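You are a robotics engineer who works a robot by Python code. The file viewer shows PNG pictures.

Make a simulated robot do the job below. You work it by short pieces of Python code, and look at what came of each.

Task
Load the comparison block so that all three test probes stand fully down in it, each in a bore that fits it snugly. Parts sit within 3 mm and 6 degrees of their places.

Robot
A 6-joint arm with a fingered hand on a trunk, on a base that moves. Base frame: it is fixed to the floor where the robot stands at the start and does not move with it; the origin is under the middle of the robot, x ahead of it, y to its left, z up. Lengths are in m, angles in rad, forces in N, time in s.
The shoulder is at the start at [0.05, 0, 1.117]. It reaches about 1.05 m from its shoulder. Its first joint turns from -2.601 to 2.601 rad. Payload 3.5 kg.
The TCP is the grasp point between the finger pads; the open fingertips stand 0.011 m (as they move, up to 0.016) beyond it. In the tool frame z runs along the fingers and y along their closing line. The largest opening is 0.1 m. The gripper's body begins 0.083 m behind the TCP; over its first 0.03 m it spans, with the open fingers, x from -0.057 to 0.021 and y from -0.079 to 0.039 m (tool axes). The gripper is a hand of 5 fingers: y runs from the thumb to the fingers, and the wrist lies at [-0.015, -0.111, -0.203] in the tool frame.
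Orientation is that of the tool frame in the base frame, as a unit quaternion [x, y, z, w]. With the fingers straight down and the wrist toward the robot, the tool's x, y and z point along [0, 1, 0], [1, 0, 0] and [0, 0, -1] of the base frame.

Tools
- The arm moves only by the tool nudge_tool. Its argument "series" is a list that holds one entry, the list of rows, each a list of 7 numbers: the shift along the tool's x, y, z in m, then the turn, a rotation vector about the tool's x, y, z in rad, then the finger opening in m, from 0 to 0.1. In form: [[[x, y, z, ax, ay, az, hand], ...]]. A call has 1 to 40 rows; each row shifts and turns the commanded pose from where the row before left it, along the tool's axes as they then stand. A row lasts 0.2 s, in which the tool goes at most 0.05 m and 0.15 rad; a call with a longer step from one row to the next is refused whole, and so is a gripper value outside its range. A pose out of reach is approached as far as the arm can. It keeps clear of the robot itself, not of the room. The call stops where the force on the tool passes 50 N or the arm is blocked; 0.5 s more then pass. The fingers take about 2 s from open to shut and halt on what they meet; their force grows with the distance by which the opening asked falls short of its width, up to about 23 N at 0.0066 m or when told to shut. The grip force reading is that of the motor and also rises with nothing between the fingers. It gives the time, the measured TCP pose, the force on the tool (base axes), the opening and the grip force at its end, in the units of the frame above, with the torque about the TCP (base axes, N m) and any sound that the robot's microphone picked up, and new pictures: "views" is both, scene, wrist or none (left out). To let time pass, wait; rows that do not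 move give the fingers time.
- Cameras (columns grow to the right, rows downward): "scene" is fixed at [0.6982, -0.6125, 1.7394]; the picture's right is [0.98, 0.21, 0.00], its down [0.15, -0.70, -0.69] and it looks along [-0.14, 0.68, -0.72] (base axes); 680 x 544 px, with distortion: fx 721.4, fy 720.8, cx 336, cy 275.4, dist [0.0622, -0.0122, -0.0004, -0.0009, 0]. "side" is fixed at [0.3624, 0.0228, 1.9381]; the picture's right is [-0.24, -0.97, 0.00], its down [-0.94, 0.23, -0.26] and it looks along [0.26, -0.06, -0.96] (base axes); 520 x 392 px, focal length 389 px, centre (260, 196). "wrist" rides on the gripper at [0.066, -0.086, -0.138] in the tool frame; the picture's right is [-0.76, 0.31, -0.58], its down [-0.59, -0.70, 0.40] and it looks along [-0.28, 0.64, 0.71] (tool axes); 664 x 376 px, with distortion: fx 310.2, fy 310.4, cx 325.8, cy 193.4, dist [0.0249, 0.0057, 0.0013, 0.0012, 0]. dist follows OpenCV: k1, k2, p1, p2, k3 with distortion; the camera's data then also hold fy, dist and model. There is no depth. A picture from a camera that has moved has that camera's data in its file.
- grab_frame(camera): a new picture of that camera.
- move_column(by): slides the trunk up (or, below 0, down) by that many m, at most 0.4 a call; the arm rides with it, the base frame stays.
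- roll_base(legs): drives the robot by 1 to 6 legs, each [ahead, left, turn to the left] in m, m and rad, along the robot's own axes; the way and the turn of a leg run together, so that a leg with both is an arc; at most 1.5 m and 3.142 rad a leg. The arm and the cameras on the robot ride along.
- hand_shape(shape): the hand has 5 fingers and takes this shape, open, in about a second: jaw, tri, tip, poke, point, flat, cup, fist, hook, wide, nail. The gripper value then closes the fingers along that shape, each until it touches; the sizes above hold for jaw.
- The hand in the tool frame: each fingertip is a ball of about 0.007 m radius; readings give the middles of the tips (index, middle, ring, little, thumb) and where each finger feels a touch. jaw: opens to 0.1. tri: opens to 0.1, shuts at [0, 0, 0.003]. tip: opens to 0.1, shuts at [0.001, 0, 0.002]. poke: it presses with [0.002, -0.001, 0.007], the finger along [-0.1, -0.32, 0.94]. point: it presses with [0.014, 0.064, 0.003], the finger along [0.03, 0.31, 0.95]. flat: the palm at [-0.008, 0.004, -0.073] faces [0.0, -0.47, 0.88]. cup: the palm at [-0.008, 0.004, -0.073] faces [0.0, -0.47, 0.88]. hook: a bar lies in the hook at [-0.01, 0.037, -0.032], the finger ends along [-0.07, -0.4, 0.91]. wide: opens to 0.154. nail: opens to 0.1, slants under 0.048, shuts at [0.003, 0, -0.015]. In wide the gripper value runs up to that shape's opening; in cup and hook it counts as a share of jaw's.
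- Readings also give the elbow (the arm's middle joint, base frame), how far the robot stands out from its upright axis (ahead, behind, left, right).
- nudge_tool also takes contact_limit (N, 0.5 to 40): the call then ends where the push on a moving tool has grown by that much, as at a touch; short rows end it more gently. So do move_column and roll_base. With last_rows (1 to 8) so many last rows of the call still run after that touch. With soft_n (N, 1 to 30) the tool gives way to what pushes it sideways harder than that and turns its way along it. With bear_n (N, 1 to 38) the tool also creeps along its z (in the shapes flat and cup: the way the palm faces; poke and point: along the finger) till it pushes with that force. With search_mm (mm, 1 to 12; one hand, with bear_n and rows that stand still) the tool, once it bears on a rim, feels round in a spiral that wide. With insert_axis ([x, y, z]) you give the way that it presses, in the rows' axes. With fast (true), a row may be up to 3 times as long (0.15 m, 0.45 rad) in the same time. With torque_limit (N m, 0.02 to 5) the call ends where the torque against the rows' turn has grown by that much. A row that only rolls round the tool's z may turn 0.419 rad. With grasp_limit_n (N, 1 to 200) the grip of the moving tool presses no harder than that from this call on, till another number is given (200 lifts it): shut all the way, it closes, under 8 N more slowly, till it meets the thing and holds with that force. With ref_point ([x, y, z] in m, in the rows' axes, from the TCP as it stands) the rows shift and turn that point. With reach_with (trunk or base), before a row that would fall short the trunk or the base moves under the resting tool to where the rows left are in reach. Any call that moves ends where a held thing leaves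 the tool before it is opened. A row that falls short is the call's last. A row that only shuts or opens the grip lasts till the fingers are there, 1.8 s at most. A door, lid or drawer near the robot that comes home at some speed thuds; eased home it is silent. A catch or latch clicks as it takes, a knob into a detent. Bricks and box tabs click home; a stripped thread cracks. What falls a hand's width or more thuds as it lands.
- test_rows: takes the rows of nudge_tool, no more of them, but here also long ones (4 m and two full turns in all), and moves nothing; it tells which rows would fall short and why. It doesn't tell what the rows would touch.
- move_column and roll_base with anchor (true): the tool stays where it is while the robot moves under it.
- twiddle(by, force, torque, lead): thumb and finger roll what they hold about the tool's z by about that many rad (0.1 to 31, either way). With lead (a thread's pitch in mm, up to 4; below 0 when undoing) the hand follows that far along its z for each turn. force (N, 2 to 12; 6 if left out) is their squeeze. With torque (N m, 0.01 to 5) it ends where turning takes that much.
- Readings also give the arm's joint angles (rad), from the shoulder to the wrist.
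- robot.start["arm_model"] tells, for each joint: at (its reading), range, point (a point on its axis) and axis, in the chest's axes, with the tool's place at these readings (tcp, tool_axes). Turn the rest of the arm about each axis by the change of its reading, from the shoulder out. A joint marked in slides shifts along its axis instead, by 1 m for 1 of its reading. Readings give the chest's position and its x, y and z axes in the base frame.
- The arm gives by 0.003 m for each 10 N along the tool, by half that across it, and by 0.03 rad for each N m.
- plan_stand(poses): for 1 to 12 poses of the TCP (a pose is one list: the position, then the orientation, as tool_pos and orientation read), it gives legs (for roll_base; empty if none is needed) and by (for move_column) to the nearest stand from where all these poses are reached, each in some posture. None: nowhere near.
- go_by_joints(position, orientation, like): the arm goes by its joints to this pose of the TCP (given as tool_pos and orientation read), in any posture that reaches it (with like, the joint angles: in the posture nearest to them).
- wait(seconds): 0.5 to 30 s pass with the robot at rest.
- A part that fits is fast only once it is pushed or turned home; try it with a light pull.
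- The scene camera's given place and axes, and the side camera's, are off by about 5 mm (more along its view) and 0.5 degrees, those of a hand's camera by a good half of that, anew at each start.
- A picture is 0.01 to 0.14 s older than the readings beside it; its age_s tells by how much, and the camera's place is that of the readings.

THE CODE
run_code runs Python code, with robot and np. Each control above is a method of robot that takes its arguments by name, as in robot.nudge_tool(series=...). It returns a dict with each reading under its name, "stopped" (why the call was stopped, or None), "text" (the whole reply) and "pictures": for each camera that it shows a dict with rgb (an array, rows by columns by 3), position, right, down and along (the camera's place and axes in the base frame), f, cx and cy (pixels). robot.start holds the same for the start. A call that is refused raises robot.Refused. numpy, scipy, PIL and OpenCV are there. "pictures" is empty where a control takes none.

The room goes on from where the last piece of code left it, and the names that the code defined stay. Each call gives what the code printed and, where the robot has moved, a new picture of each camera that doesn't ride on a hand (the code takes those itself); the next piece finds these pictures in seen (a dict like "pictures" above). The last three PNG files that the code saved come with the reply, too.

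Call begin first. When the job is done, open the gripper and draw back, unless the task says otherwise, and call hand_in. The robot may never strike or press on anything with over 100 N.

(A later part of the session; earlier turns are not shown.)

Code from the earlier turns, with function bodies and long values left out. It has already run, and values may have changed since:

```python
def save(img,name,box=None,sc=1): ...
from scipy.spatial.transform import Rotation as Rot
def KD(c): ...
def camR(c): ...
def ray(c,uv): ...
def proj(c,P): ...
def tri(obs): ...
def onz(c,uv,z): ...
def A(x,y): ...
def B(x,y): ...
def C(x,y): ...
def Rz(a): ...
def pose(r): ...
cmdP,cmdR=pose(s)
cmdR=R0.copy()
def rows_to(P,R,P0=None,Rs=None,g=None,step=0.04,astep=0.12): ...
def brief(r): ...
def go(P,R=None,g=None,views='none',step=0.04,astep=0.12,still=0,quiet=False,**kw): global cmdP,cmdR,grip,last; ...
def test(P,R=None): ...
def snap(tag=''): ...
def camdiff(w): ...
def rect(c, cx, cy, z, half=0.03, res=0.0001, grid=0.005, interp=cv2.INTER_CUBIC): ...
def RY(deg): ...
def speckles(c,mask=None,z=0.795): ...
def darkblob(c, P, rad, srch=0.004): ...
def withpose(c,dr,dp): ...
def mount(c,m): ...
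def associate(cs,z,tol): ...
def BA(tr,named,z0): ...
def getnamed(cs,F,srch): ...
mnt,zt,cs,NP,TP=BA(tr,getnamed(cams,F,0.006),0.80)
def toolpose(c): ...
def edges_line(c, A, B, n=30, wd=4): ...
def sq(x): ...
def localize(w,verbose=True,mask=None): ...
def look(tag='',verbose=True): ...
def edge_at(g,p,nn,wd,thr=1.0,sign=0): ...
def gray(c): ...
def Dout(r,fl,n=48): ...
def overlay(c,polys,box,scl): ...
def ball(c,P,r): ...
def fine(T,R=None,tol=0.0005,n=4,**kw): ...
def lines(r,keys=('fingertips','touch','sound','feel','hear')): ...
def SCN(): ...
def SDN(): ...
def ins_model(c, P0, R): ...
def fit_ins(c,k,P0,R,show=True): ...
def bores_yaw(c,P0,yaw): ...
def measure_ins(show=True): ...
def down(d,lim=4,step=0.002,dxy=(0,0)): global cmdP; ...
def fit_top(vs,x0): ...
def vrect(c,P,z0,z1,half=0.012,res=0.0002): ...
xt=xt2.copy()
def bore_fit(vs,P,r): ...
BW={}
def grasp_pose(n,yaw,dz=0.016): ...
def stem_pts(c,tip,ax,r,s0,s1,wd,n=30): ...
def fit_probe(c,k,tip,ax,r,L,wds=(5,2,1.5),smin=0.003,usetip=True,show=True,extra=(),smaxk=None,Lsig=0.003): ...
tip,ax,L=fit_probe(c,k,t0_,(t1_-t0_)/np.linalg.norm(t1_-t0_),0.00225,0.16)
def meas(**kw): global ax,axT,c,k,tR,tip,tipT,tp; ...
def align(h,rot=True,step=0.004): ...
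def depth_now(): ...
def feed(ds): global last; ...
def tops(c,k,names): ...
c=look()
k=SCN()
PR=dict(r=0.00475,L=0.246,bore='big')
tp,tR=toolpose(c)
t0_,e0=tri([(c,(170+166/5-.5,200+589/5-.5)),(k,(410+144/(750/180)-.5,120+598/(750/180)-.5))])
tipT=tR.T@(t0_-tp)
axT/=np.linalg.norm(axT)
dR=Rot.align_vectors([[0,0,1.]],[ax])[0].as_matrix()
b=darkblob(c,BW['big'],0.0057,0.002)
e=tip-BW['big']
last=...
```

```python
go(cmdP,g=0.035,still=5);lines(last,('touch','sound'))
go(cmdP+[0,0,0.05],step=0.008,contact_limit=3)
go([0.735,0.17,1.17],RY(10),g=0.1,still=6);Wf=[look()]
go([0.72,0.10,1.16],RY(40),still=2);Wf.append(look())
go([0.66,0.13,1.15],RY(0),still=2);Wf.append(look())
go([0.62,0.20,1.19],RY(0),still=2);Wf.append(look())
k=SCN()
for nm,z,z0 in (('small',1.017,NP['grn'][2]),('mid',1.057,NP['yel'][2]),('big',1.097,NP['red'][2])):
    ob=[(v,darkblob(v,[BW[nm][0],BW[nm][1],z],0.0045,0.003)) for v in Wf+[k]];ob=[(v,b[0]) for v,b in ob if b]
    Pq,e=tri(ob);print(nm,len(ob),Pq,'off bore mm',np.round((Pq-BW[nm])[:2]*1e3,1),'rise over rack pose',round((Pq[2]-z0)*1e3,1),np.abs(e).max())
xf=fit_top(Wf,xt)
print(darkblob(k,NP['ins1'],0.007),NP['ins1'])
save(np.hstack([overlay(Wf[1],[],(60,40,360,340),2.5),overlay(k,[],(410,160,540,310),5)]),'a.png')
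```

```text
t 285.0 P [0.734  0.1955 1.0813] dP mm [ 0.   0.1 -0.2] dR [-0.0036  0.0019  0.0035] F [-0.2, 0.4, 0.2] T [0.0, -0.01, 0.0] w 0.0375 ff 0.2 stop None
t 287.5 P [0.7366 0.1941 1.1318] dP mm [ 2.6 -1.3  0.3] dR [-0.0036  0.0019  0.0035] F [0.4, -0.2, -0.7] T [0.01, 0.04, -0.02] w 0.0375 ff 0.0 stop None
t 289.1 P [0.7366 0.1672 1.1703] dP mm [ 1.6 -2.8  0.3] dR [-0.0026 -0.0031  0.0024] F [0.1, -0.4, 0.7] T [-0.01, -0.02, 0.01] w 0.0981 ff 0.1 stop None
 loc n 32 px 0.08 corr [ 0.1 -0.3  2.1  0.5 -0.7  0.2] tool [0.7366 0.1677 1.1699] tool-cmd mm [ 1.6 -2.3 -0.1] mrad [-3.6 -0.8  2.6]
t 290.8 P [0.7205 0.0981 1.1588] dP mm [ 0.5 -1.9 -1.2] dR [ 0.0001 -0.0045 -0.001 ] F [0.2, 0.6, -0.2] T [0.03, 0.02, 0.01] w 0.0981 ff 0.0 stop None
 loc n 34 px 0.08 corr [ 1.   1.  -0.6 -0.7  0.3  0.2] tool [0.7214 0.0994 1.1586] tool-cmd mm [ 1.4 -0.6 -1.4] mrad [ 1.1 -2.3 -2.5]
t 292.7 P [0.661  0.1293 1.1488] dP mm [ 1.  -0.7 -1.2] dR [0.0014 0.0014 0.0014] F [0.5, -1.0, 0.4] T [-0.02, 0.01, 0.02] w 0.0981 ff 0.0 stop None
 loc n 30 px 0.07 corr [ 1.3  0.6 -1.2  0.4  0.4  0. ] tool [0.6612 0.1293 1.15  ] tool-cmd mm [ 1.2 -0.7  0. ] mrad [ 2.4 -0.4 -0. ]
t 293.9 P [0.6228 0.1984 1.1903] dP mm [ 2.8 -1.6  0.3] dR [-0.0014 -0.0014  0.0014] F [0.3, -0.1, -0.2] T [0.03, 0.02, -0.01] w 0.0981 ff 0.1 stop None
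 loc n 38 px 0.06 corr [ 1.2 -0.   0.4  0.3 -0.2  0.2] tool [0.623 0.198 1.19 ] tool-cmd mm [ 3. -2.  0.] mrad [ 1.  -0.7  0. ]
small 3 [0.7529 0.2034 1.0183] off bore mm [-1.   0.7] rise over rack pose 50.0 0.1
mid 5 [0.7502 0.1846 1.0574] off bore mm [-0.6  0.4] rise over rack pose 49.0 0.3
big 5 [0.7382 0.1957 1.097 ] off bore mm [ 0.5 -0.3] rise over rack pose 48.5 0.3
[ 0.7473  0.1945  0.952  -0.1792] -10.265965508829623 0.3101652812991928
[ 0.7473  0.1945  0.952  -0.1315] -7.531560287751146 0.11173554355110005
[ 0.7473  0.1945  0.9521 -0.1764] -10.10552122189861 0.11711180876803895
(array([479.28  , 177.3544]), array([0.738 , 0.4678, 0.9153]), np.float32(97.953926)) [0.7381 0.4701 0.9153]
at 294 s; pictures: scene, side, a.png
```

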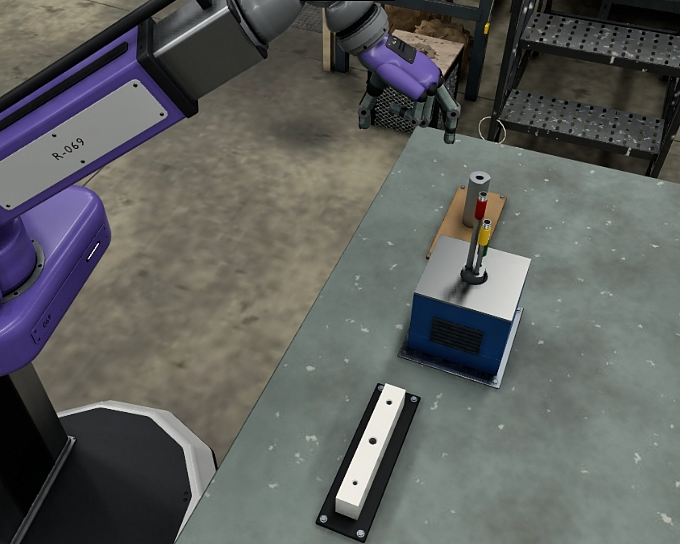

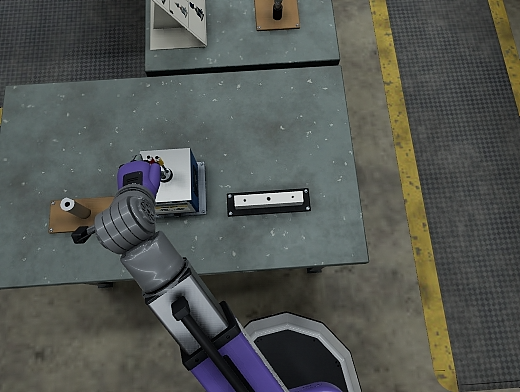

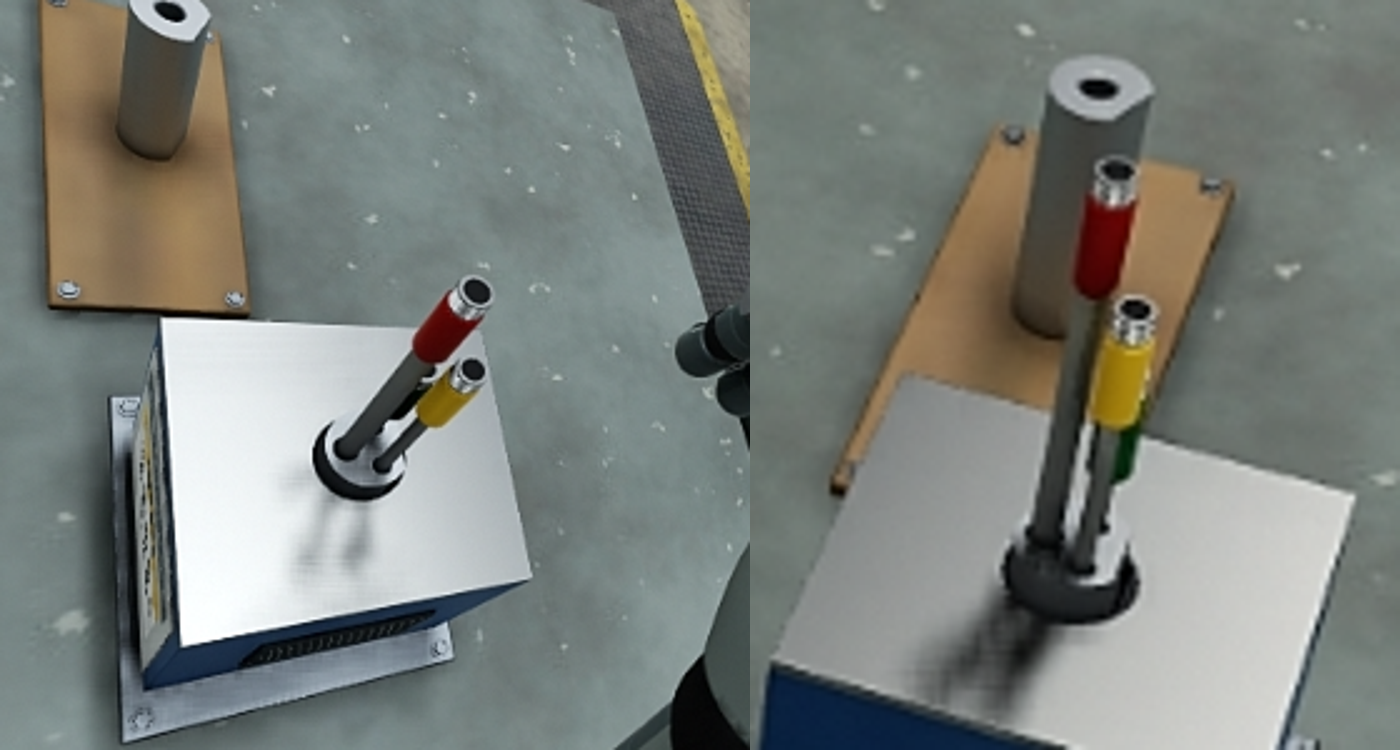

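```python
go([0.60,0.15,1.25]);go([0.58,-0.2,1.25],still=2)
last=robot.wait(seconds=2);brief(last)
k=SCN();k2=SDN()
save(np.hstack([overlay(k,[],(400,160,550,310),5),overlay(k2,[],(110,125,235,250),6)]),'a.png')
```

```text
t 294.9 P [0.6015 0.1495 1.2511] dP mm [ 1.5 -0.5  1.1] dR [0.0028 0.     0.0028] F [-0.9, -0.3, 1.1] T [0.0, 0.01, 0.03] w 0.0981 ff 0.0 stop None
t 298.0 P [ 0.5806 -0.1979  1.2491] dP mm [ 0.6  2.1 -0.9] dR [0.0014 0.0014 0.0014] F [-0.3, 0.1, -0.9] T [0.02, 0.02, 0.01] w 0.0981 ff 0.1 stop None
t 300.0 P [ 0.5806 -0.1979  1.2491] dP mm [ 0.6  2.1 -0.9] dR [0.0014 0.0014 0.0028] F [0.4, -0.5, -0.4] T [0.01, 0.01, -0.01] w 0.0981 ff 0.0 stop None
at 300 s; pictures: scene, side, a.png
```

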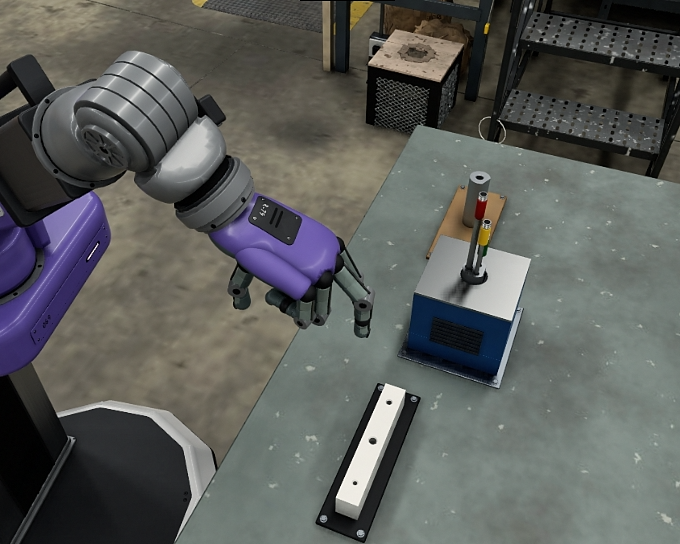

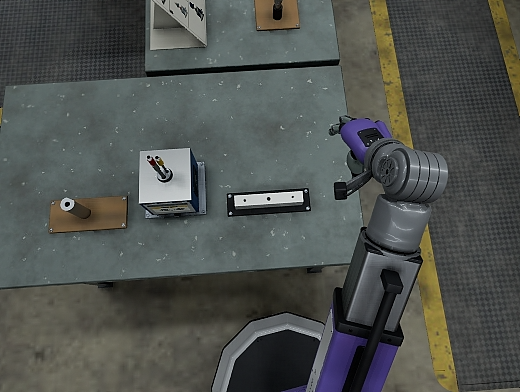

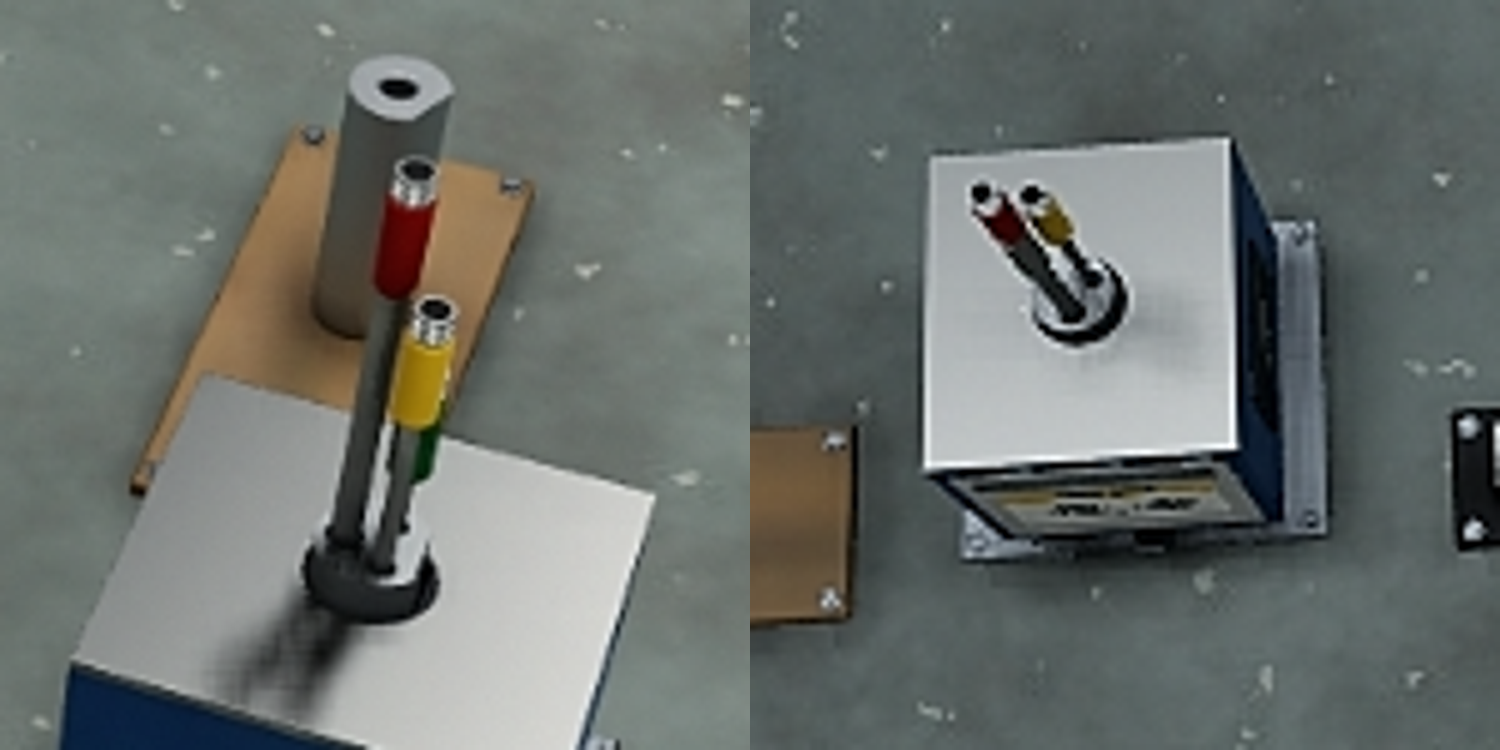

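Request:
hand_in()

```text
Handed in.
```

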